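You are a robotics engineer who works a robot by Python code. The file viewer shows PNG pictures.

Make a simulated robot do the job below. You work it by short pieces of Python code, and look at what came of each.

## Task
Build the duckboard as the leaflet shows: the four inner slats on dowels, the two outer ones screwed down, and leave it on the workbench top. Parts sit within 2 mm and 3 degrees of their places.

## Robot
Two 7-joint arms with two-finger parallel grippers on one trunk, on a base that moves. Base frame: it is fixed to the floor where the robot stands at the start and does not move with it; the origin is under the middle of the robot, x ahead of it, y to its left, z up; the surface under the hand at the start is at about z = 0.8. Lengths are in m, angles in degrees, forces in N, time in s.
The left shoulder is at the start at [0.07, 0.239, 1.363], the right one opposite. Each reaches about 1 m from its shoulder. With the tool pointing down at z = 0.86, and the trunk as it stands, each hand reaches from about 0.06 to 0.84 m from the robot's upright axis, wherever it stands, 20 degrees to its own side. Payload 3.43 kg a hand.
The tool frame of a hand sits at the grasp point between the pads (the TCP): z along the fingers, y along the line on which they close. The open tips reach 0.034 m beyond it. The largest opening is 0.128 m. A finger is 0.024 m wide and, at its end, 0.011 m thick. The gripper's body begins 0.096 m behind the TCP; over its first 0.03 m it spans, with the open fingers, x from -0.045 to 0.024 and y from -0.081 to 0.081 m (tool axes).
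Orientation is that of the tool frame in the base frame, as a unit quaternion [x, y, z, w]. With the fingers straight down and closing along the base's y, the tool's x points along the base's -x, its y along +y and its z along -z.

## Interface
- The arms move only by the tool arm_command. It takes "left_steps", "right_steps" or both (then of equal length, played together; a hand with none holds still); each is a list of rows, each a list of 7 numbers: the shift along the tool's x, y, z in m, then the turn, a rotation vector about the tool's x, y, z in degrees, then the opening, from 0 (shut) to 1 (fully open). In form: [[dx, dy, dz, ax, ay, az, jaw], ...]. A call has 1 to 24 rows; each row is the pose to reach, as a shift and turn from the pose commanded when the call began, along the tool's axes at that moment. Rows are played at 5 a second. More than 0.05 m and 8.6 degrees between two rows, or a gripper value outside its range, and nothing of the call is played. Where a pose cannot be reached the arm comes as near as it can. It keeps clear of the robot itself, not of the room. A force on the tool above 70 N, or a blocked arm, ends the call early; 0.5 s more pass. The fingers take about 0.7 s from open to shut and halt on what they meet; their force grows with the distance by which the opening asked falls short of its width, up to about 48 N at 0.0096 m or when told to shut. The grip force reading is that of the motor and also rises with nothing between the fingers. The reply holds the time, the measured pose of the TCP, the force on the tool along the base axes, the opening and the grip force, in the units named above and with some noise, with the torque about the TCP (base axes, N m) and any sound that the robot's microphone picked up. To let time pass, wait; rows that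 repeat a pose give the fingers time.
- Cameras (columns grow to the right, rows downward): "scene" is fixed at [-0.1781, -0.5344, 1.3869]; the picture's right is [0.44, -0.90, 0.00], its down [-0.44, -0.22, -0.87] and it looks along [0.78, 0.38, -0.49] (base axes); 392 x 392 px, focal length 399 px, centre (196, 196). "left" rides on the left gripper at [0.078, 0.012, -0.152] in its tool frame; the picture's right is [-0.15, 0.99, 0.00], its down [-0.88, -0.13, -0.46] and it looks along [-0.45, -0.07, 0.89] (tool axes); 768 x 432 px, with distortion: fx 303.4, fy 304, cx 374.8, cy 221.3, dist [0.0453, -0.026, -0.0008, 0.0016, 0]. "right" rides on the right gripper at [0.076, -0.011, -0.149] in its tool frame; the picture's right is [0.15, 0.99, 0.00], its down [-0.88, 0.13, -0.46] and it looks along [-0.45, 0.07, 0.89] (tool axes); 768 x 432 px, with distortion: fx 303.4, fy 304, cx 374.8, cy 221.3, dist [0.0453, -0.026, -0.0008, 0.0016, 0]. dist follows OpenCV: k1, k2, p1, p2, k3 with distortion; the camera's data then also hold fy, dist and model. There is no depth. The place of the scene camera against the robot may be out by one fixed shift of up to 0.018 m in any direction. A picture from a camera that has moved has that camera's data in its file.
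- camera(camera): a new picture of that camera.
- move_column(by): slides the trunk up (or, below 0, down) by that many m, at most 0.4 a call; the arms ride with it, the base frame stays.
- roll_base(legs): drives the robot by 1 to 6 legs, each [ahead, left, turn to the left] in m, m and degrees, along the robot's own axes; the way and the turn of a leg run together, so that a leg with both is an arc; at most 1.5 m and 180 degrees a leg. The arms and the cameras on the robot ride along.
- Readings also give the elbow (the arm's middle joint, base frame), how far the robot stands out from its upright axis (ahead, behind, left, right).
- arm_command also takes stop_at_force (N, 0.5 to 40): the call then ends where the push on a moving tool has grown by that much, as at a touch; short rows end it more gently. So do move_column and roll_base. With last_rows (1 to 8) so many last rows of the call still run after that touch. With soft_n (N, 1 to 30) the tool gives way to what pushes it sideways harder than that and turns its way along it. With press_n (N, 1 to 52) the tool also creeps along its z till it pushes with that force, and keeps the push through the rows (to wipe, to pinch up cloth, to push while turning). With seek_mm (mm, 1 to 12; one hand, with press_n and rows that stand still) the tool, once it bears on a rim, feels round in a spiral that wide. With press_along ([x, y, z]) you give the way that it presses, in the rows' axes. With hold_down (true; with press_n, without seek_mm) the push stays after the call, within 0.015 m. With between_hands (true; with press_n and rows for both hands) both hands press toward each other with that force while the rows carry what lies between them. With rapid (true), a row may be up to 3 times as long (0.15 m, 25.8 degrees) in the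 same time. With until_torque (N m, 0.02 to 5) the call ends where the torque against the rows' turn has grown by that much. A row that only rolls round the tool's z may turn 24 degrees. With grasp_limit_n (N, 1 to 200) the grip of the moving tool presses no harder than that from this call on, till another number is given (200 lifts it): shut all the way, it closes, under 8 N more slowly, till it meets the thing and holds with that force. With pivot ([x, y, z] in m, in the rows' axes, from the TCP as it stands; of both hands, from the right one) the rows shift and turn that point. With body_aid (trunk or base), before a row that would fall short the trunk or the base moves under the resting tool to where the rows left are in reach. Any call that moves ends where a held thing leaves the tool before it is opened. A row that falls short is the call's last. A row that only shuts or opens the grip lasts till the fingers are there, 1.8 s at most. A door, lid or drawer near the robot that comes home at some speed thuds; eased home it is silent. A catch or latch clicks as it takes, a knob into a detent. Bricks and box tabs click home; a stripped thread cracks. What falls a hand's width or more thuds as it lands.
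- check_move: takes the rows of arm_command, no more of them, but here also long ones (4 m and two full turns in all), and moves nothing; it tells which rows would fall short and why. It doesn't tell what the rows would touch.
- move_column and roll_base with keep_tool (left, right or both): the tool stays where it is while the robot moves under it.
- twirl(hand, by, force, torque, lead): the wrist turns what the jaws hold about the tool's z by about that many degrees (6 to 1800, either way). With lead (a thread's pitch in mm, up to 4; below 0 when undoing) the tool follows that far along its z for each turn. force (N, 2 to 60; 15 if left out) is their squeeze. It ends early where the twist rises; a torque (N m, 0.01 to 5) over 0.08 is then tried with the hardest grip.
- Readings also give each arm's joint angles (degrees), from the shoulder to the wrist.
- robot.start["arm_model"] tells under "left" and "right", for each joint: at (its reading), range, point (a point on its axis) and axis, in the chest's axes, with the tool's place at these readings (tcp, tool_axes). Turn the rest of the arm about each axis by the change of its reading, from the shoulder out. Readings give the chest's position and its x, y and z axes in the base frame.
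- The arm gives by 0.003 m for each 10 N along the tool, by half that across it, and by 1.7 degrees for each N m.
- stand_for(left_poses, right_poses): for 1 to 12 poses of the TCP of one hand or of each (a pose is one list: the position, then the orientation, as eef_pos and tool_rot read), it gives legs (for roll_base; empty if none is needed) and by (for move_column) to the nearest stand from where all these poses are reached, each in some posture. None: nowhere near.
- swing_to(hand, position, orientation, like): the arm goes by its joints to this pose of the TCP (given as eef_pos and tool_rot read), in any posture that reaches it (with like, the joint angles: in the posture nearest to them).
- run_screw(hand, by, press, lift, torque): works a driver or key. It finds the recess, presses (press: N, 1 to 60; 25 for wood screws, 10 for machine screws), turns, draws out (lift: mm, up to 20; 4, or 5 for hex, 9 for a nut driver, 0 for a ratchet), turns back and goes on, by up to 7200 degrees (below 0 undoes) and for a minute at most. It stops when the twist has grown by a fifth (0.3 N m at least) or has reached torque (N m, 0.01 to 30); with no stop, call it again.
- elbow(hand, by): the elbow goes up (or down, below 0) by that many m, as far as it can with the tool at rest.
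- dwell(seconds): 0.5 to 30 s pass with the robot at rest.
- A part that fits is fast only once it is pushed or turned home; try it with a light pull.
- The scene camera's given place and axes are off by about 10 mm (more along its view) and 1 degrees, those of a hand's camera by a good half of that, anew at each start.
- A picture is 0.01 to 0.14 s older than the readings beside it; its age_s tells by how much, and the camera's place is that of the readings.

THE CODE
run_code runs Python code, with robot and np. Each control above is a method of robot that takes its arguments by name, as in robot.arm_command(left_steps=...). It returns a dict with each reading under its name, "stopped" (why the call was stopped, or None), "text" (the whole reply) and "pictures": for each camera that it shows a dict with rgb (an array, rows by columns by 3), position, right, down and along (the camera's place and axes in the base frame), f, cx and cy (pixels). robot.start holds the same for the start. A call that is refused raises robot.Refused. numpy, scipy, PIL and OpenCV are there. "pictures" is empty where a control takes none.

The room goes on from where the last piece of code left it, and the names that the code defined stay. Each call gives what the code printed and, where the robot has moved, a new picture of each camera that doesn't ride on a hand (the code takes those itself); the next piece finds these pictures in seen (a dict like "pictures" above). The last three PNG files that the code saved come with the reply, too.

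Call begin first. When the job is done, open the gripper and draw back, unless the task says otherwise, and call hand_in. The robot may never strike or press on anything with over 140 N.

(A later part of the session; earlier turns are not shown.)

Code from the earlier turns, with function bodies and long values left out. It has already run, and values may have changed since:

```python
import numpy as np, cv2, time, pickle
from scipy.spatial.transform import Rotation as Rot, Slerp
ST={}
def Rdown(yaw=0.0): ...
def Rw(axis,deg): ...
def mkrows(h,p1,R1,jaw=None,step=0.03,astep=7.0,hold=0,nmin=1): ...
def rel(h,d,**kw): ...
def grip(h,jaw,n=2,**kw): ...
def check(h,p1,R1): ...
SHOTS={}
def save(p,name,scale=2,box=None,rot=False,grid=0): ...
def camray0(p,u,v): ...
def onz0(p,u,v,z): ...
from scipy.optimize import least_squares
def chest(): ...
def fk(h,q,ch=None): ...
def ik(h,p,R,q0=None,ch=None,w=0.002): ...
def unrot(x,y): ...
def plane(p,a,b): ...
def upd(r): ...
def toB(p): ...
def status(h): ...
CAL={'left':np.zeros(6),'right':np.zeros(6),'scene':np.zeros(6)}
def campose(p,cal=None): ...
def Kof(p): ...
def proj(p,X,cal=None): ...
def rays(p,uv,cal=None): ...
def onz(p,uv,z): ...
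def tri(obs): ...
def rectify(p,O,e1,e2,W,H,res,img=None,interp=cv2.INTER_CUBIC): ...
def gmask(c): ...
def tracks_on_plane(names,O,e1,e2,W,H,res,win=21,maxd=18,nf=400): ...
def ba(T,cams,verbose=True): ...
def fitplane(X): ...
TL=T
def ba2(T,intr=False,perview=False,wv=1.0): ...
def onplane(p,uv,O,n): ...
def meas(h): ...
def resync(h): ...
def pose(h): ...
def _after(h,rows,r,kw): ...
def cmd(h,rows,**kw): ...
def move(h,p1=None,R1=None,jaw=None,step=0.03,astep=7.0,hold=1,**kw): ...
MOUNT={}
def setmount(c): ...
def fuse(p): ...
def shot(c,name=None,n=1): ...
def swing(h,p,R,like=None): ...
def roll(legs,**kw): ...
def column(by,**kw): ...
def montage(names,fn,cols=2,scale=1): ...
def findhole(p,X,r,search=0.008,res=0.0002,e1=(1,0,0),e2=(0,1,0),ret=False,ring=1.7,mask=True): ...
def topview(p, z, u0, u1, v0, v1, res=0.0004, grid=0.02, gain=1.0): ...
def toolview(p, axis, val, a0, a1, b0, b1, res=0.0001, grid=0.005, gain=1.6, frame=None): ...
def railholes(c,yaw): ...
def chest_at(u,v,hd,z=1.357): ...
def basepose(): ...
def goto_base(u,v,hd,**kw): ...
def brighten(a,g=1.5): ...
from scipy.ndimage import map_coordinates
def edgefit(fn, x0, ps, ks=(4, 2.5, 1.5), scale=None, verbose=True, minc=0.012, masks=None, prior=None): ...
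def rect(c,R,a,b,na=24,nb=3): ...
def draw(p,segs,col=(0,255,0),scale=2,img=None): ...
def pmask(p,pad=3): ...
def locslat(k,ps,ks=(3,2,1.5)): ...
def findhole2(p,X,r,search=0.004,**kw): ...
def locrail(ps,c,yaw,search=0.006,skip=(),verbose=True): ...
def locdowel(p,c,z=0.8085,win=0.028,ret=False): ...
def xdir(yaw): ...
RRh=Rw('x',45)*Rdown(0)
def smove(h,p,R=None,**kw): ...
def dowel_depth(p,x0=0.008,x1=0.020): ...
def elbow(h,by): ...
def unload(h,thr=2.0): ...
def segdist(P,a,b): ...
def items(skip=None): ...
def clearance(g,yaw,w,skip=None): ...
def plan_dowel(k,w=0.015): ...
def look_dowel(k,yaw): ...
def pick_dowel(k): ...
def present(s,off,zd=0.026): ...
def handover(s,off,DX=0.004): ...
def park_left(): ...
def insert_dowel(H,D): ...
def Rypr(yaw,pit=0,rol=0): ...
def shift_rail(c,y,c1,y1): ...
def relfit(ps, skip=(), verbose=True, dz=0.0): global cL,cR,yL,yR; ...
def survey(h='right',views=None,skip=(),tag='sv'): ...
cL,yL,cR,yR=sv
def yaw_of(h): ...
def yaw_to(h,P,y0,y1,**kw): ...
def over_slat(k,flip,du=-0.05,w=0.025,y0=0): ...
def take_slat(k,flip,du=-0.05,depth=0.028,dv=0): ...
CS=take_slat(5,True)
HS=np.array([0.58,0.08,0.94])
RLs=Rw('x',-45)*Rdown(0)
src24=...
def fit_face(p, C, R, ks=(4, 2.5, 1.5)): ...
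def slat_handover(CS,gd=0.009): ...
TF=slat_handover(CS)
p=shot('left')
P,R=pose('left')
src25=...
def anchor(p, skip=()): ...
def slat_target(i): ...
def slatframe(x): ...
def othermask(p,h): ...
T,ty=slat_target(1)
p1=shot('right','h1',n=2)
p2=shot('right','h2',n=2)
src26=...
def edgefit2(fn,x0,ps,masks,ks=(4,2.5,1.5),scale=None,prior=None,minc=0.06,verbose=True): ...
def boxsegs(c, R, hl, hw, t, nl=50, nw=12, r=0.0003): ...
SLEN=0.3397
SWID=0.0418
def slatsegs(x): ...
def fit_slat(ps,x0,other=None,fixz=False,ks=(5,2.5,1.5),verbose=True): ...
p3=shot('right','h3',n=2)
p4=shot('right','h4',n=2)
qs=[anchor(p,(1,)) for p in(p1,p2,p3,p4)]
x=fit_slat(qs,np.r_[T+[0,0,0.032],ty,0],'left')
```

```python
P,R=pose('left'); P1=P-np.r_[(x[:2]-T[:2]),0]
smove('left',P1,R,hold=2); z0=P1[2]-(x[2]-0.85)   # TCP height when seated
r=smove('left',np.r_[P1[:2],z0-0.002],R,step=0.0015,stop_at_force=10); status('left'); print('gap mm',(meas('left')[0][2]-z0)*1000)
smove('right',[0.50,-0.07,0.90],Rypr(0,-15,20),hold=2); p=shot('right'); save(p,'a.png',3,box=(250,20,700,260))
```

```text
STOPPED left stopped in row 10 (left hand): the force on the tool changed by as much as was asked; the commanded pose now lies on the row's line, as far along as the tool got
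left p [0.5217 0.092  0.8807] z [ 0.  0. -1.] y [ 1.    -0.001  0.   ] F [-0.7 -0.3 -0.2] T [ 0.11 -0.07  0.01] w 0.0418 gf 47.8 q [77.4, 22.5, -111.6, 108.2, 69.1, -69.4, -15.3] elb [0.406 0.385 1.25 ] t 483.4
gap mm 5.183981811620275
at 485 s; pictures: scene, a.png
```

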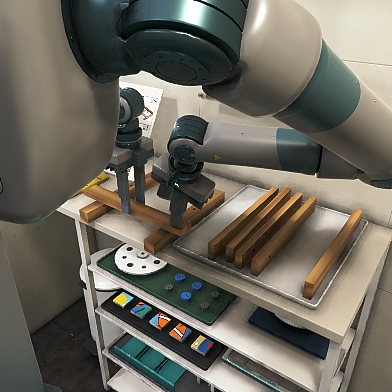

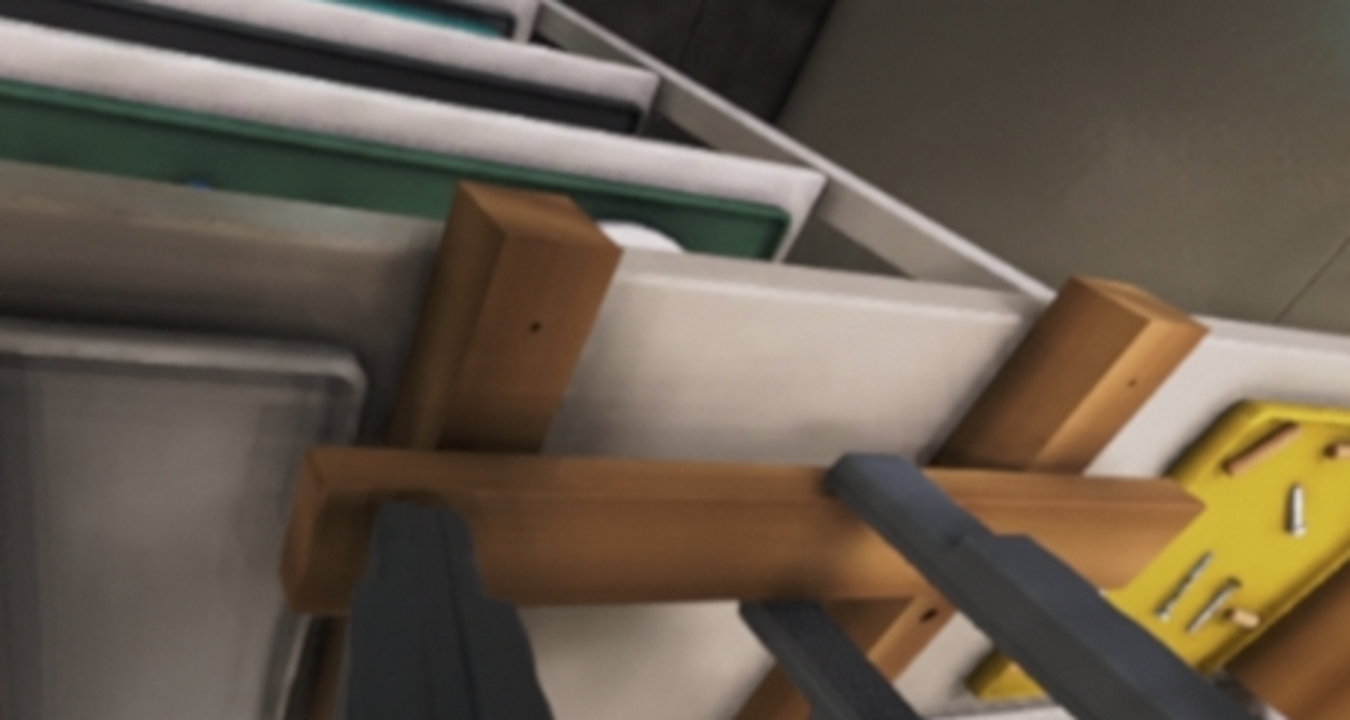

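```python
p1=p
smove('right',[0.55,-0.09,0.93],Rypr(0,0,5),hold=2); p2=shot('right',n=2)
smove('right',[0.56,-0.14,0.91],Rypr(0,-5,35),hold=2); p3=shot('right',n=2)
qs=[anchor(p,(1,)) for p in(p1,p2,p3)]
x=fit_slat(qs,np.r_[T+[0,0,0.023],ty,0],'left'); print(x,'err mm',(x[:3]-T)*1000,x[3]-ty)
save(draw(qs[2],slatsegs(x)),'a.png',1)
```

```text
anchor 4 [-0.25 -1.31 -0.03] [-0.   -0.04  0.01] res 0.2
anchor 5 [-0.02 -1.78  0.52] [ 0.01 -0.06  0.02] res 0.57
anchor 2 [-0.43 -1.46 -0.36] [ 0.03 -0.01 -0.01] res 0.11
  edges {0: (16, 0.61), 3: (6, 0.01), 5: (34, -0.31), 6: (6, -0.02)}
  edges {0: (39, 0.09), 5: (20, 0.2), 6: (5, 0.34)}
  edges {0: (34, 0.23), 3: (1, -0.42), 5: (24, -0.23), 6: (11, -0.24)}
[ 0.5201  0.0905  0.8553 -0.2766 -0.1237] err mm [-0.1289 -0.1076 23.3004] 0.060077246171868326
at 489 s; pictures: scene, a.png
```

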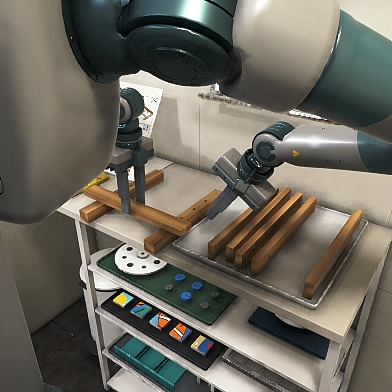

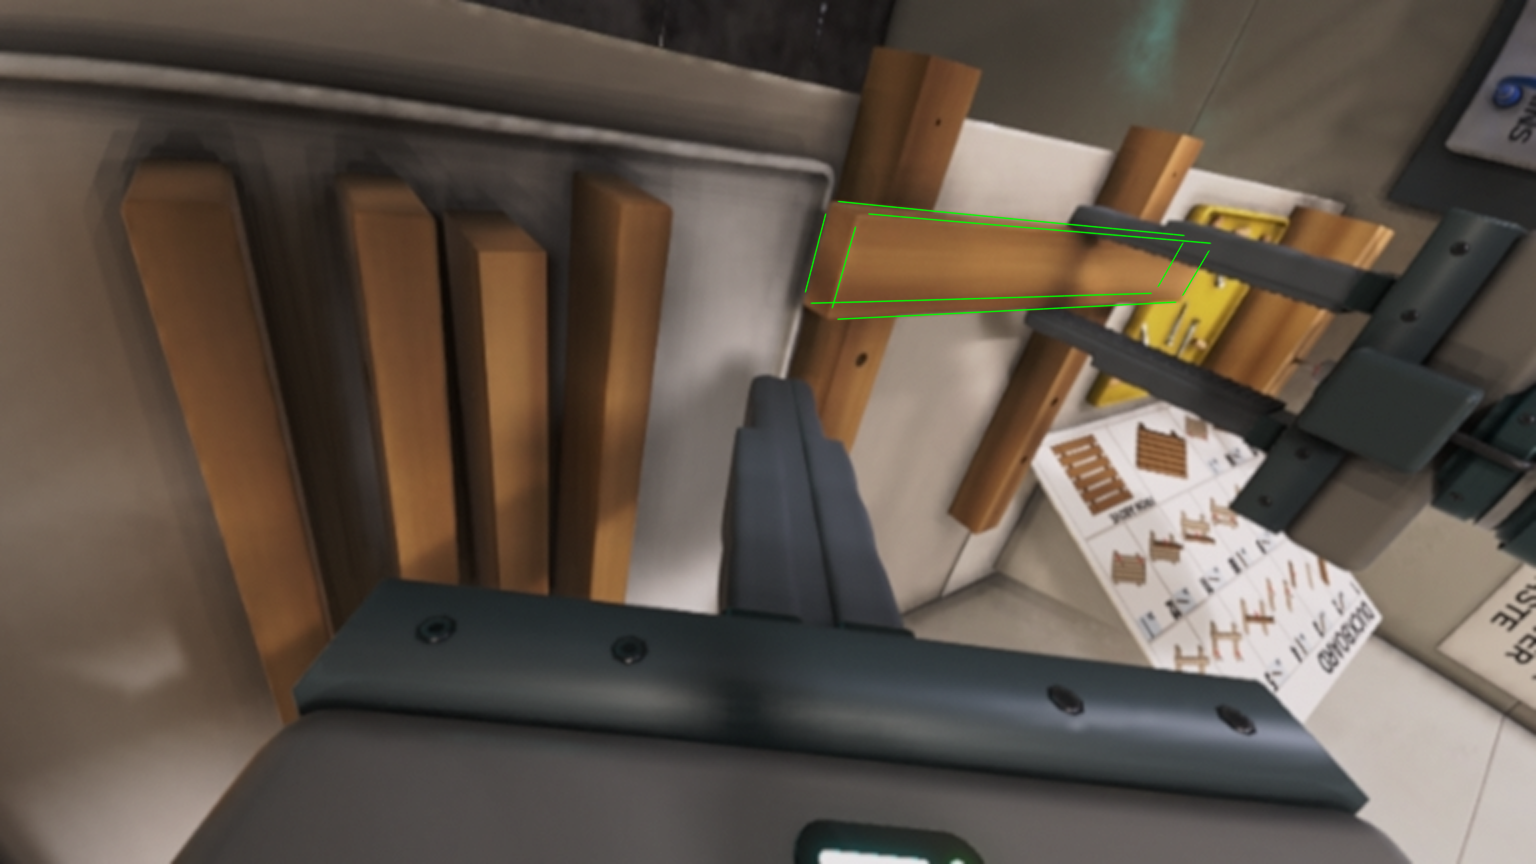

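```python
src27=r'''
def press_at(h,X,yaw,ztop,F=45,n=8,tries=3,clear=0.012):
    X=np.array(X,float); R=Rdown(yaw)
    smove(h,np.r_[X[:2],ztop+0.034+clear],R,jaw=0.0,step=0.02,hold=1)
    r=smove(h,np.r_[X[:2],0.850+0.034-0.002],R,step=0.002,stop_at_force=3); t0=meas(h)[0][2]-0.884
    last=9
    for i in range(tries):
        cmd(h,[[0,0,0,0,0,0,0]]*n,press_n=F); t=meas(h)[0][2]-0.884; Fz=ST[h+'_wrist_force'][2]
        print(h,'gap before %.1f now %.1f F %.0f'%(t0*1000,t*1000,Fz))
        if (t<0.0003 and Fz>F-6): break
    unload(h); rel(h,[0,0,0.025],step=0.012,hold=1); resync(h)
    return t
def press_slat(i):
    T,ty=slat_target(i)
    press_at('left',T,-90,0.857,F=48,tries=1)
    press_at('left',railholes(cL,yL)[i],-90,0.857)
    smove('left',[0.56,0.36,0.96],Rdown(-30))
    smove('right',railholes(cR,yR)[i]+[0,0,0.085],Rdown(0))
    press_at('right',railholes(cR,yR)[i],0,0.857)
'''
open('lib27.py','w').write(src27); exec(src27)
smove('right',[0.57,-0.16,0.96],Rypr(0,0,5))
grip('left',0.42,n=3); rel('left',[0,0,0.025],step=0.01); grip('left',0.0,n=3)
press_slat(1)
ps=survey(skip=(1,)); 
x=fit_slat([anchor(p,(1,)) for p in ps],np.r_[slat_target(1)[0]+[0,0,0.018],slat_target(1)[1],0]); print(x,(x[:3]-slat_target(1)[0])*1000,slat_target(1)[1])
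save(ps[1],'a.png',2,rot=True)
```

```text
STOPPED left stopped in row 10 (left hand): the force on the tool changed by as much as was asked; the commanded pose now lies on the row's line, as far along as the tool got
left gap before 5.0 now -0.5 F 49
STOPPED left stopped in row 12 (left hand): the force on the tool changed by as much as was asked; the commanded pose now lies on the row's line, as far along as the tool got
left gap before -0.3 now -0.6 F 44
STOPPED right stopped in row 12 (right hand): the force on the tool changed by as much as was asked; the commanded pose now lies on the row's line, as far along as the tool got
right gap before 0.2 now -0.3 F 44
move off by 0.0047 0.2
L [0.6024 0.2057] -0.31 R [ 0.6012 -0.0245] -0.3 n [8, 8, 6, 6] spacing [230.27 230.27 230.26 230.26 230.25 230.24] skew -0.3
anchor 8 [ 0.01 -0.3   0.33] [-0.   -0.03 -0.  ] res 0.19
anchor 8 [ 0.27 -0.12 -0.17] [ 0.01 -0.03  0.04] res 0.34
anchor 6 [ 0.49 -0.08  0.09] [ 0.    0.02 -0.08] res 0.3
anchor 6 [-0.46 -0.5  -0.3 ] [ 0.03 -0.02 -0.02] res 0.12
  edges {0: (47, -0.14), 2: (12, 0.01), 3: (12, -0.13), 5: (43, 0.41)}
  edges {0: (43, 0.04), 2: (12, 0.05), 3: (12, 0.05), 5: (36, -0.25)}
  edges {1: (28, -0.09), 2: (12, -0.08), 4: (35, 0.98)}
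  edges {1: (29, -0.19), 3: (12, 0.06), 4: (24, 0.07)}
[ 0.5214  0.0916  0.8495 -0.3201 -0.1598] [-0.0096  0.5623 17.5151] -0.3005377468659139
at 535 s; pictures: scene, a.png
```

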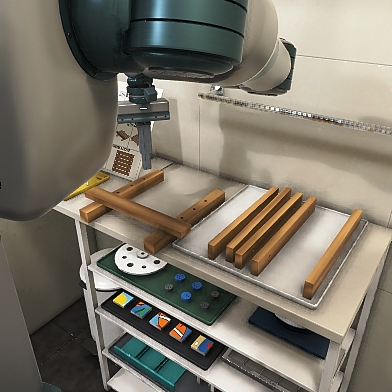

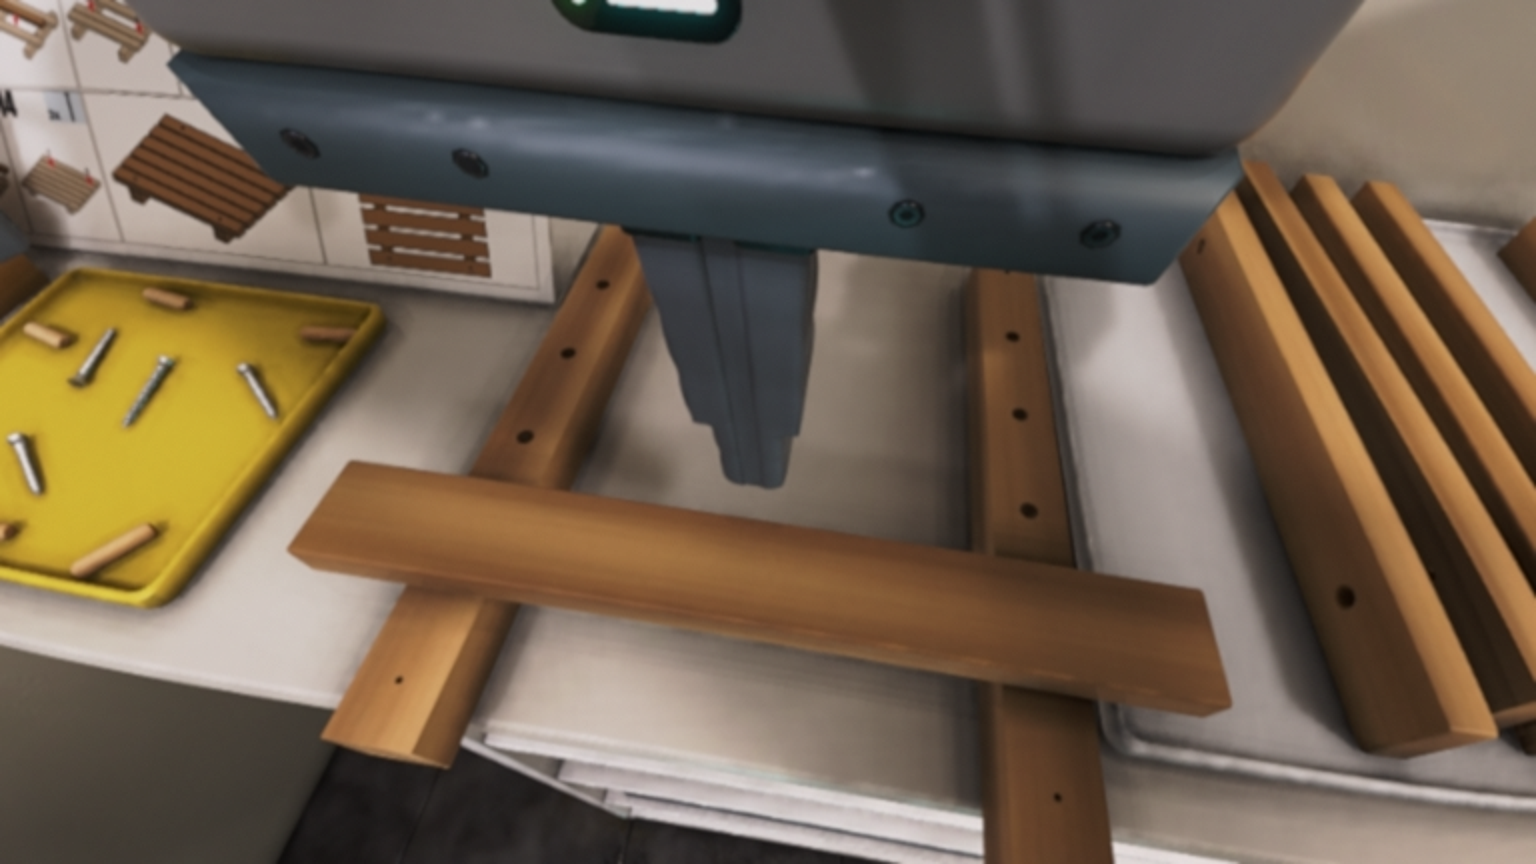

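```python
src28=r'''
def do_dowel(k,side,i,skip):
    global cL,yL,cR,yR
    smove('right',[0.58,-0.02,0.98],Rypr(0,0,20),jaw=0.16)
    s,off,a0=pick_dowel(k)
    present(s,off)
    D,a,b=handover(s,off); D[0]=0.0046
    save(np.vstack([np.hstack([a,b]),np.hstack([a0,np.zeros((400,600,3),np.uint8)])]),'a.png',1)
    park_left()
    return D
def place_dowel(D,side,i,skip):
    smove('right',[0.62,0.09,0.93],Rdown(0),hold=2); p=shot('right')
    old=railholes(*((cL,yL) if side=='L' else (cR,yR)))[i]
    Y,mx=findhole2(p,old,0.004,search=0.006); print('hole',old,Y,mx)
    if mx<0.88 or np.linalg.norm(Y-old)>0.002: save(p,'b.png',2); raise Exception('hole moved')
    insert_dowel(0.6*old+0.4*Y,D)
'''
open('lib28.py','w').write(src28); exec(src28)
print(ik('right',railholes(cL,yL)[4]+[0.005,0,0.04],Rdown(0))[:3],check('right',railholes(cL,yL)[4]+[0.005,0,0.02],Rdown(0)))
D=do_dowel(8,'L',4,(1,)); print(D)
```

```text
(array([  67.6968,  -13.9718,  -88.0873,   33.4472, -108.2979,   76.0681, -113.6467]), np.float64(1.4305059715344697e-05), np.float64(0.004038392808497174)) every row is in reach
dowel 8 [ 0.6384  0.3529 95.3071  0.0302  0.0076]
plan 95.30712023718996 1 0.013 0.0032649046532159387
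held 0.0064
depth 0.02975 0.0103
dowel x in right 0.0029 width 7.4
[0.0046 0.     0.0515]
at 566 s; pictures: scene, a.png
```

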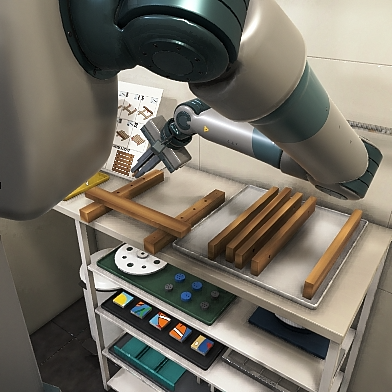

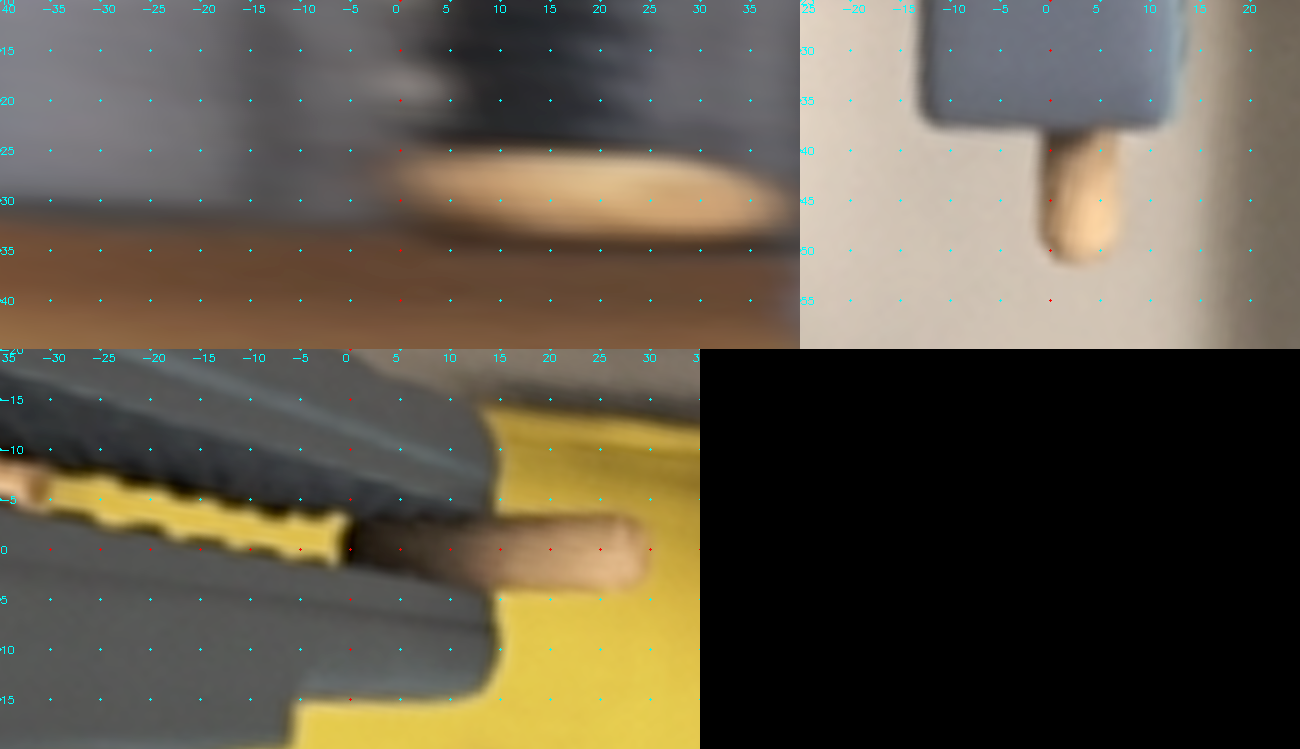

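```python
status('right')
if ST['right_elbow'][2]<1.14: elbow('right',0.08)
place_dowel(np.array([0.003,0,0.0503]),'L',4,(1,))
D=do_dowel(3,'R',4,(1,)); print(D)
```

```text
right p [0.5743 0.1022 0.9421] z [ 0.001  0.707 -0.707] y [0.    0.707 0.707] F [-0.4  0.5 -1. ] T [ 0.   -0.01  0.  ] w 0.0063 gf 40.5 q [47.0, 28.3, -72.5, 108.7, -126.6, 51.0, -90.8] elb [ 0.54  -0.4    1.093] t 566.3
elbow None [ 0.5891 -0.3992  1.1666]
hole [0.6828 0.2053 0.832 ] [0.6831 0.2061 0.832 ] 0.9573404788970947
STOPPED right stopped in row 9 (right hand): the force on the tool changed by as much as was asked; the commanded pose now lies on the row's line, as far along as the tool got
depth 0.0004999999999999449
right p [0.6876 0.2055 0.8818] z [-0.002 -0.    -1.   ] y [ 0.001  1.    -0.   ] F [-0.9  0.9  0.9] T [ 0.01 -0.01  0.  ] w 0.0063 gf 40.9 q [72.4, -12.0, -99.6, 39.2, -96.8, 72.8, -109.2] elb [ 0.55  -0.093  1.222] t 575.9
Traceback (most recent call last):
  File "code74", line 4, in <module>
    place_dowel(np.array([0.003,0,0.0503]),'L',4,(1,))
    ~~~~~~~~~~~^^^^^^^^^^^^^^^^^^^^^^^^^^^^^^^^^^^^^^^
Exception: not entered
at 576 s; pictures: scene
```

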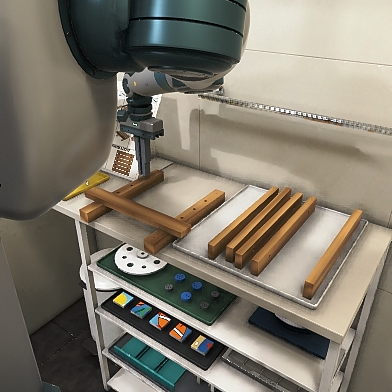

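```python
H=np.array([0.6829,0.2056,0.832]); D=np.array([0.003,0,0.0503])
rel('right',[0,0,0.010],step=0.005,hold=2); status('right')
p=shot('right',n=3); 
def circ(c,r,R=Rot.identity(),n=16):
    t=np.linspace(0,2*np.pi,n+1); P=np.array(c)+R.apply(np.c_[r*np.cos(t),r*np.sin(t),0*t]); return [(P[i],P[i+1]) for i in range(n)]
P,R=p['tp'],Rot.from_quat(p['tq'])
im=cv2.resize(brighten(p['rgb']),None,fx=12,fy=12,interpolation=cv2.INTER_CUBIC); im0=im.copy()
draw(p,circ(H,0.004),scale=12,img=im); draw(p,circ(P+R.apply(D),0.0032,R),(0,255,255),scale=12,img=im)
save(np.hstack([im0[165*12:215*12,365*12:415*12],im[165*12:215*12,365*12:415*12]]),'a.png',1)
print(P+R.apply(D)); print(locrail([p],cL,yL,skip=(1,4)))
```

```text
right p [0.6869 0.2063 0.8907] z [-0.001  0.001 -1.   ] y [0.001 1.    0.001] F [-0.4 -0.3 -0.1] T [ 0.04 -0.04  0.  ] w 0.0063 gf 41.3 q [73.2, -11.4, -99.5, 41.1, -96.7, 73.4, -108.1] elb [ 0.551 -0.096  1.226] t 577.1
[0.6838 0.2063 0.8396]
rail [ 0.6026  0.206  -0.3592] holes [2 3] rms mm 0.05
(array([0.6026, 0.206 , 0.832 ]), np.float64(-0.35919138547264706))
at 578 s; pictures: scene, a.png
```

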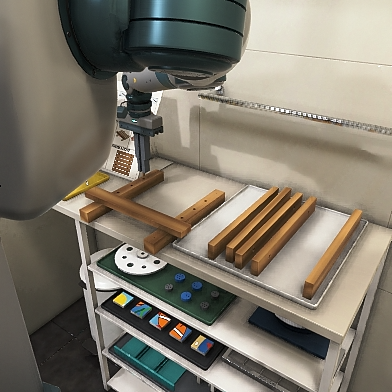

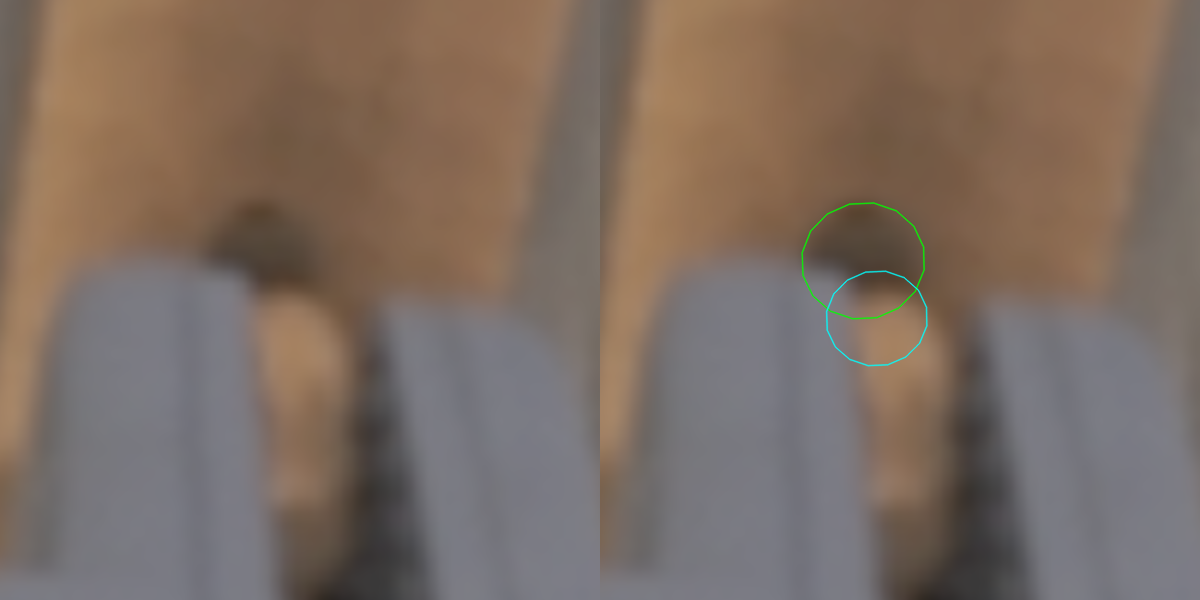

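```python
src29=r'''
def finish_dowel(H):
    unload('right'); grip('right',0.2,n=3)
    smove('right',H+[0,0,0.034+0.034],Rdown(0),step=0.01)
    grip('right',0.0,n=3,grasp_limit_n=200)
    r=smove('right',H+[0,0,0.034+0.012],Rdown(0),step=0.003,stop_at_force=3); print('top',meas('right')[0][2]-0.866)
    for i in range(4):
        r=cmd('right',[[0,0,0,0,0,0,0]]*10,press_n=45); top=meas('right')[0][2]-0.866; print('top',round(top,4),np.round(ST['right_wrist_force'],1))
        if top<0.0103 and ST['right_wrist_force'][2]>40: break
    unload('right'); rel('right',[0,0,0.03],step=0.015,hold=2); resync('right')
def enter_dowel(H,D):
    smove('right',H+[0,0,0.008]-Rdown(0).apply(D),Rdown(0),step=0.015,hold=2)
    smove('right',H+[0,0,0.004]-Rdown(0).apply(D),Rdown(0),step=0.015,hold=2)
    r=smove('right',H+[0,0,-0.012]-Rdown(0).apply(D),Rdown(0),step=0.002,stop_at_force=8)
    depth=H[2]-(meas('right')[0][2]-D[2]); print('depth',depth); status('right')
    return depth
def insert_dowel(H,D):
    if enter_dowel(H,D)<0.003: raise Exception('not entered')
    finish_dowel(H)
'''
open('lib29.py','w').write(src29); exec(src29)
D=np.array([0.0018,0.0004,0.050])
enter_dowel(H,D)
p=shot('right',n=3); save(brighten(p['rgb']),'a.png',12,box=(365,165,415,215))
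```

```text
STOPPED right stopped in row 10 (right hand): the force on the tool changed by as much as was asked; the commanded pose now lies on the row's line, as far along as the tool got
depth 0.007099999999999995
right p [0.6862 0.205  0.8749] z [-0.     0.002 -1.   ] y [-0.001  1.     0.002] F [ 0.9  0.1 -0.2] T [ 0.02  0.02 -0.02] w 0.0063 gf 40.3 q [71.9, -12.1, -99.9, 39.1, -97.0, 72.4, -109.0] elb [ 0.546 -0.093  1.217] t 582.1
at 583 s; pictures: scene, a.png
```

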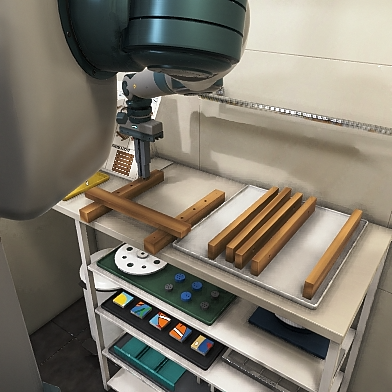

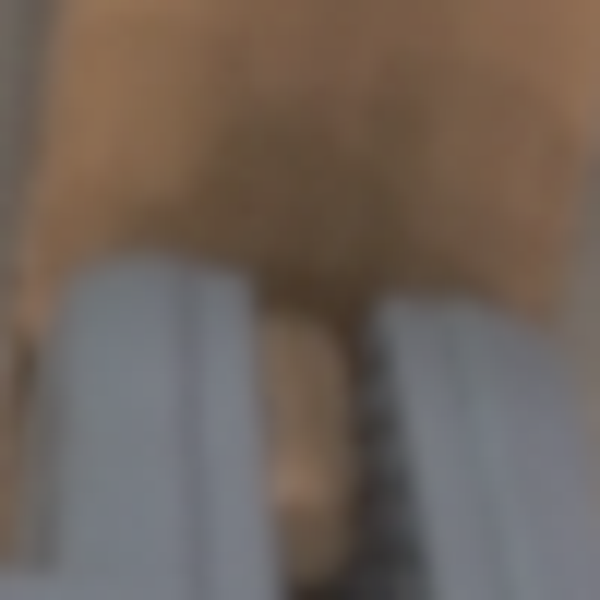

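```python
finish_dowel(H)
D=do_dowel(3,'R',4,(1,)); print(D); status('right')
```

```text
STOPPED right stopped in row 6 (right hand): the force on the tool changed by as much as was asked; the commanded pose now lies on the row's line, as far along as the tool got
top 0.02429999999999999
top 0.0103 [-6.8 -8.7 42.8]
dowel 3 [  0.5037   0.3672 144.8686   0.0311   0.0081]
plan -35.131402290221246 1 0.011 0.003302116903458774
held 0.0064
depth 0.02985 0.010100000000000001
dowel x in right 0.005350000000000001 width 7.5
[0.0046 0.     0.0535]
right p [0.5742 0.1    0.9437] z [ 0.002  0.708 -0.706] y [0.001 0.706 0.708] F [-0.1  0.1  0.2] T [-0.02 -0.    0.  ] w 0.0063 gf 40.7 q [61.7, 30.6, -91.5, 109.4, -127.8, 39.1, -77.2] elb [ 0.586 -0.402  1.168] t 625.4
at 625 s; pictures: scene, a.png
```

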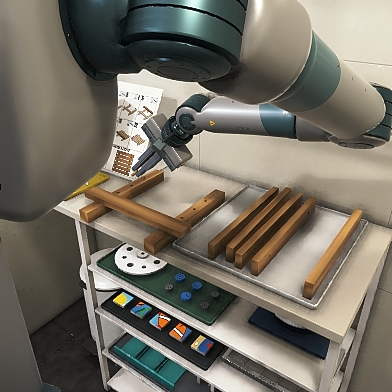

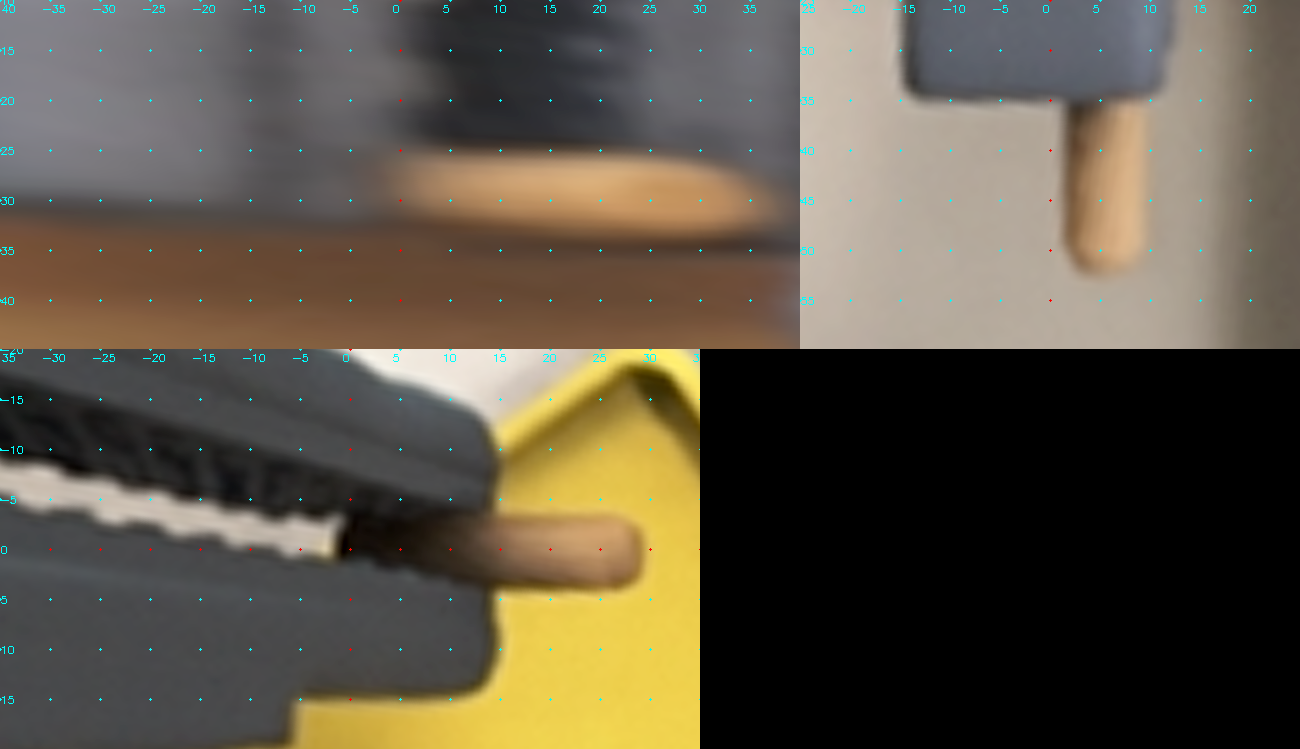

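```python
src30=r'''
def tcp_from(q):
    # TCP pose implied by an (anchored) picture
    t,Rm=MOUNT[q['cam']]; R=Rot.from_matrix(np.array([q['right'],q['down'],q['along']]).T)*Rm.inv()
    return q['position']-R.apply(t),R
def enter_dowel(H,D,skip=(1,)):
    smove('right',H+[0,0,0.012]-Rdown(0).apply(D),Rdown(0),step=0.015,hold=2)
    smove('right',H+[0,0,0.008]-Rdown(0).apply(D),Rdown(0),step=0.015,hold=2)
    p=shot('right','hover'); P,R=tcp_from(anchor(p,skip)); e=(P+R.apply(D)-H); print('hover err',(e*1000).round(2)); e[2]=0
    P0,R0=pose('right'); e*=0.8
    smove('right',P0-e-[0,0,0.003],R0,hold=1)
    r=smove('right',P0-e-[0,0,0.020],R0,step=0.002,stop_at_force=8)
    depth=H[2]-(meas('right')[0][2]-D[2]); print('depth',depth); status('right')
    return depth
def place_dowel(D,side,i,skip):
    if ST['right_elbow'][2]<1.14: elbow('right',0.08)
    smove('right',[0.60,0.09,0.95],Rdown(0),hold=2); p=shot('right')
    old=railholes(*((cL,yL) if side=='L' else (cR,yR)))[i]
    Y,mx=findhole2(p,old,0.004,search=0.006); print('hole',old,Y,mx)
    if mx<0.88 or np.linalg.norm(Y-old)>0.0025: save(p,'b.png',2); raise Exception('hole moved')
    if enter_dowel(old,D,skip)<0.003: raise Exception('not entered')
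    finish_dowel(old)
'''
open('lib30.py','w').write(src30); exec(src30)
smove('right',[0.60,0.09,0.95],Rdown(0),hold=2); relfit([shot('right')],(1,4))
place_dowel(np.array([0.0065,0,0.054]),'R',4,(1,4))
```

```text
L [0.6022 0.2061] -0.34 R [ 0.6013 -0.024 ] -0.1 n [6] spacing [230.68 230.46 230.24 230.01 229.79 229.57] skew -0.21
hole [ 0.6817 -0.0242  0.832 ] [ 0.6824 -0.0245  0.832 ] 0.9559363126754761
anchor 5 [ 0.12 -0.    1.3 ] [-0.01 -0.09  0.01] res 0.44
hover err [1.27 0.21 6.77]
STOPPED right stopped in row 10 (right hand): the force on the tool changed by as much as was asked; the commanded pose now lies on the row's line, as far along as the tool got
depth 0.007299999999999973
right p [ 0.6884 -0.0241  0.8787] z [ 0.  0. -1.] y [0.001 1.    0.   ] F [-0.2 -0.4 -0.4] T [ 0.01 -0.01  0.01] w 0.0063 gf 40.8 q [75.1, 22.7, -103.7, 86.3, -103.5, 69.9, -95.2] elb [ 0.621 -0.336  1.24 ] t 637.5
STOPPED right stopped in row 6 (right hand): the force on the tool changed by as much as was asked; the commanded pose now lies on the row's line, as far along as the tool got
top 0.02510000000000001
top 0.0098 [ -6.2 -10.6  42.8]
at 647 s; pictures: scene
```

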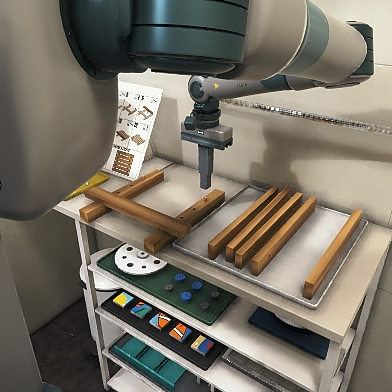

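```python
X=ba(TL,['left'],verbose=False) if False else None
XL=np.array([tri([(SHOTS[n],uv) for n,uv in t])[0] for t in TL]); c_,n_,d_=fitplane(XL); print(c_,n_)
for z in (0.80,0.832,0.85): print(z,c_[0]-(n_[1]*(0.255-c_[1])+n_[2]*(z-c_[2]))/n_[0])
print(tri([(SHOTS['leaf2'],unrot(1300,208)),(SHOTS['room1'],unrot(1012,476))]))
def plane2(p,a,b):
    o,D=rays(p,[a,b]); n=np.cross(D[0],D[1]); n/=np.linalg.norm(n); return n,n@o
pl=[plane2(SHOTS['room1'],unrot(1030,482),unrot(1530,718)),plane2(SHOTS['leaf2'],unrot(1320,205),unrot(1530,189)),plane2(SHOTS['sf3'],(1415/2,838/2),(1495/2,768/2))]
print(np.linalg.lstsq(np.array([p[0][[0,2]] for p in pl]),[p[1] for p in pl],rcond=None)[0],pl)
```

```text
[0.7339 0.4268 0.8869] [ 0.87    0.0137 -0.4928]
0.8 0.6874237626800671
0.832 0.7055508482857074
0.85 0.71574733393888
(array([0.8516, 0.0749, 1.0673]), [array([-0.8 , -4.86]), array([-0.65,  2.92])])
[0.8271 1.0738] [(array([-0.3431, -0.0094, -0.9393]), np.float64(-1.2923268220728916)), (array([-0.0542,  0.007 , -0.9985]), np.float64(-1.1167881036972829)), (array([ 0.0487, -0.0185,  0.9986]), np.float64(1.1128376791072565))]
at 647 s; pictures: none, as the robot has not moved
```

```python
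src31=r'''
def slide_frame(d,dyaw=0,i=1,h='right'):
    global cL,yL,cR,yR
    T,ty=slat_target(i)
    smove(h,T+[0,0,0.085],Rdown(-90+ty),jaw=0.42,hold=2)
    r=smove(h,T+[0,0,0.018+0.034-0.014],Rdown(-90+ty),step=0.006,stop_at_force=4)
    if r['stopped']: raise Exception('touch')
    grip(h,0.0,n=3,grasp_limit_n=200); status(h)
    P,R=pose(h); r=smove(h,P+np.r_[d,0],Rw('z',dyaw)*R,step=0.003,astep=1,stop_at_force=15); status(h)
    grip(h,0.42,n=3); rel(h,[0,0,0.05],step=0.015); grip(h,0.0,n=1)
    Q=Rw('z',dyaw); cL=T+Q.apply(cL-T)+np.r_[d,0]; cR=T+Q.apply(cR-T)+np.r_[d,0]; yL+=dyaw; yR+=dyaw
'''
open('lib31.py','w').write(src31); exec(src31)
smove('right',[0.58,0.05,0.93],Rdown(-45))
slide_frame([-0.011,0])
ps=survey(skip=(1,4)); save(ps[0],'a.png',2,rot=True)
```

```text
right p [0.522  0.0917 0.8705] z [-0.     0.001 -1.   ] y [ 1.    -0.004 -0.   ] F [-1.8 -0.3 -0.2] T [ 0.06 -0.07  0.02] w 0.0415 gf 47.7 q [64.8, 8.6, -96.5, 94.9, -116.1, 82.2, 16.8] elb [ 0.584 -0.237  1.164] t 654.5
right p [0.5115 0.0924 0.8703] z [ 0.     0.002 -1.   ] y [ 1.    -0.004  0.   ] F [ 1.1 -0.6  0.2] T [-0.38  0.06  0.09] w 0.0415 gf 48.2 q [64.5, 8.3, -96.8, 96.3, -116.8, 82.8, 18.5] elb [ 0.584 -0.24   1.166] t 655.8
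L [0.5928 0.2063] -0.36 R [ 0.5921 -0.0237] -0.1 n [7, 6, 4, 5] spacing [230.57 230.32 230.08 229.84 229.6  229.35] skew -0.17
at 671 s; pictures: scene, a.png
```

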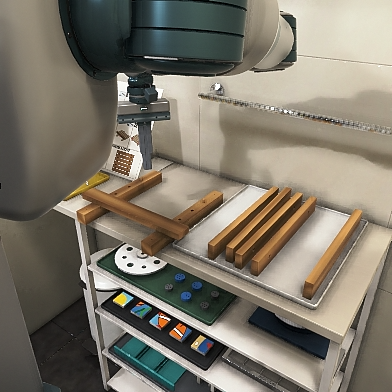

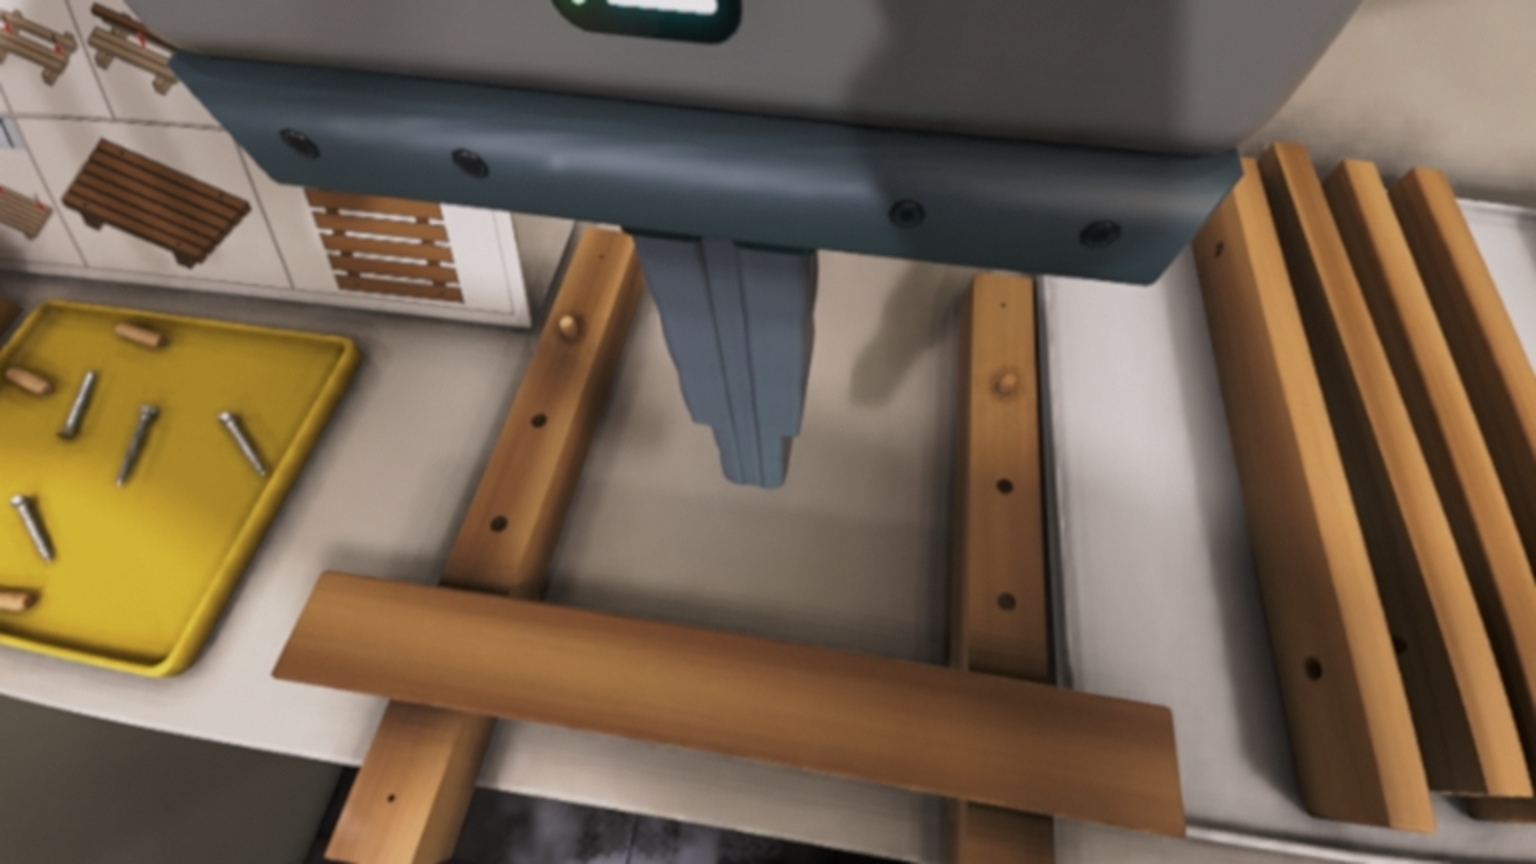

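```python
src32=r'''
def bring_slat(CS):
    smove('right',HS-RRh.apply(CS),RRh,step=0.02,astep=5,hold=2)
    if ST['right_elbow'][2]<1.12: elbow('right',0.08)
    smove('left',[0.57,0.32,1.02],Rypr(0,0,-20),jaw=0.5)
    smove('left',HS-RLs.apply([0,0,0.034+0.009+0.04]),RLs,jaw=0.5,hold=2)
def carry_slat(i,TF,hover=0.032):
    smove('right',[0.60,-0.16,1.0],Rypr(0,0,15),jaw=0.0)
    smove('left',[0.55,0.09,0.95],Rdown(0),astep=5)
    T,ty=slat_target(i)
    smove('left',[0.55,0.09,0.93],Rdown(-90+ty),astep=5)
    smove('left',T+[0,0,hover+TF[2]+0.012],Rdown(-90+ty),step=0.015)
    smove('left',T+[0,0,hover+TF[2]],Rdown(-90+ty),step=0.006,hold=2); status('left')
def measure_slat(i,h,skip,views=None,other='left'):
    T,ty=slat_target(i)
    views=views or [([0.03,-0.10,0.94],0,0),([0.015,-0.08,0.925],-10,20),([0.07,-0.08,0.96],0,8)]
    ps=[]
    for P,pit,rol in views:
        smove('right',[T[0]+P[0],P[1],P[2]],Rypr(0,pit,rol),hold=2); ps.append(shot('right',n=2))
    qs=[anchor(p,skip) for p in ps]
    x=fit_slat(qs,np.r_[T+[0,0,h],ty,0],other); print('slat err mm',((x[:3]-T)*1000).round(2),'yaw',round(x[3]-ty,2),'pitch',round(x[4],2))
    for q in qs: print(((fit_slat([q],x,other,fixz=True,verbose=False)[:4]-np.r_[T,ty])*[1000,1000,1000,1]).round(2))
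    save(draw(qs[1],slatsegs(x)),'a.png',1)
    return x,qs
def lower_slat(i,x,F=10,gapmin=-0.002):
    T,ty=slat_target(i); P,R=pose('left'); P1=P-np.r_[(x[:2]-T[:2]),0]; R1=Rw('z',ty-x[3])*R
    smove('left',P1,R1,hold=2); z0=P1[2]-(x[2]-0.85)
    r=smove('left',np.r_[P1[:2],z0+gapmin],R1,step=0.0015,stop_at_force=F); status('left'); g=meas('left')[0][2]-z0; print('gap mm',g*1000)
    return g
'''
open('lib32.py','w').write(src32); exec(src32)
smove('right',[0.60,0.0,0.97],Rdown(0))
over_slat(1,True)
CS=take_slat(1,True)
bring_slat(CS)
TF=slat_handover(CS)
carry_slat(4,TF)
x,qs=measure_slat(4,0.032,(1,4))
```

```text
edgefit n [47, 31] med 0.4
slat 1 [ 0.6726 -0.1576  0.8114] shift [-0.0012  0.0005  0.1958]
edgefit n [37] med 0.09
slat 1 [ 0.6738 -0.1572  0.2821] shift [ 0.      0.0009 -0.3336]
right p [ 0.6221 -0.1583  0.8533] z [-0.     0.001 -1.   ] y [ 0.014 -1.    -0.001] F [-0.5 -1.6 -0.6] T [-0.05  0.01 -0.06] w 0.0176 gf 47.7 q [52.4, 41.2, -80.4, 107.3, -121.5, 83.2, 81.9] elb [ 0.547 -0.486  1.148] t 688.5
edgefit n [65] med 0.25
face [-0.0025 -0.5836  0.0408]
left p [0.5797 0.1027 0.9663] z [ 0.    -0.706 -0.708] y [-0.01   0.708 -0.706] F [-1.7  0.7 -0.7] T [0.34 0.14 0.17] w 0.0415 gf 47.8 q [64.7, 38.3, -85.5, 95.7, 109.1, -55.0, 25.7] elb [0.307 0.46  1.201] t 707.5
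right p [0.6299 0.0613 0.9593] z [-0.003  0.707 -0.707] y [-0.     0.707  0.707] F [ 1.5 -1.2 -0.2] T [-0.26 -0.09 -0.16] w 0.0176 gf 48.1 q [60.5, 35.7, -84.4, 105.6, -112.3, 40.0, -95.3] elb [ 0.582 -0.441  1.172] t 707.5
left p [0.5797 0.1027 0.9663] z [ 0.    -0.706 -0.708] y [-0.01   0.708 -0.706] F [-0.6  0.1 -0.5] T [ 0.05 -0.    0.  ] w 0.0415 gf 48.1 q [64.6, 38.2, -85.5, 95.6, 109.1, -54.9, 25.5] elb [0.307 0.46  1.201] t 710.1
left p [0.6725 0.0907 0.889 ] z [ 0.001 -0.001 -1.   ] y [ 1.    -0.004  0.001] F [ 0.7 -0.6  0.4] T [ 0.   -0.01  0.02] w 0.0415 gf 48.7 q [80.1, 11.1, -110.9, 77.1, 84.8, -65.5, -38.4] elb [0.452 0.31  1.269] t 723.1
anchor 3 [ 0.43 -0.28  0.98] [ 0.   -0.07 -0.  ] res 0.32
anchor 3 [-0.29 -0.2   0.5 ] [-0.01 -0.06  0.  ] res 0.07
anchor 3 [ 0.41 -0.37  0.  ] [ 0.02  0.02 -0.03] res 0.17
  edges {0: (34, 0.03), 5: (17, -0.0), 6: (12, 0.21)}
  edges {0: (27, 0.16), 3: (2, -0.67), 5: (29, -0.22), 6: (12, -0.08)}
  edges {0: (34, -0.17), 1: (19, 0.61), 6: (11, -0.1)}
slat err mm [-0.96  2.02 32.05] yaw -0.17 pitch -0.03
[-0.96  1.89 32.05 -0.17]
[-0.91  2.07 32.04 -0.18]
[-1.06  2.01 32.05 -0.26]
at 729 s; pictures: scene, a.png
```

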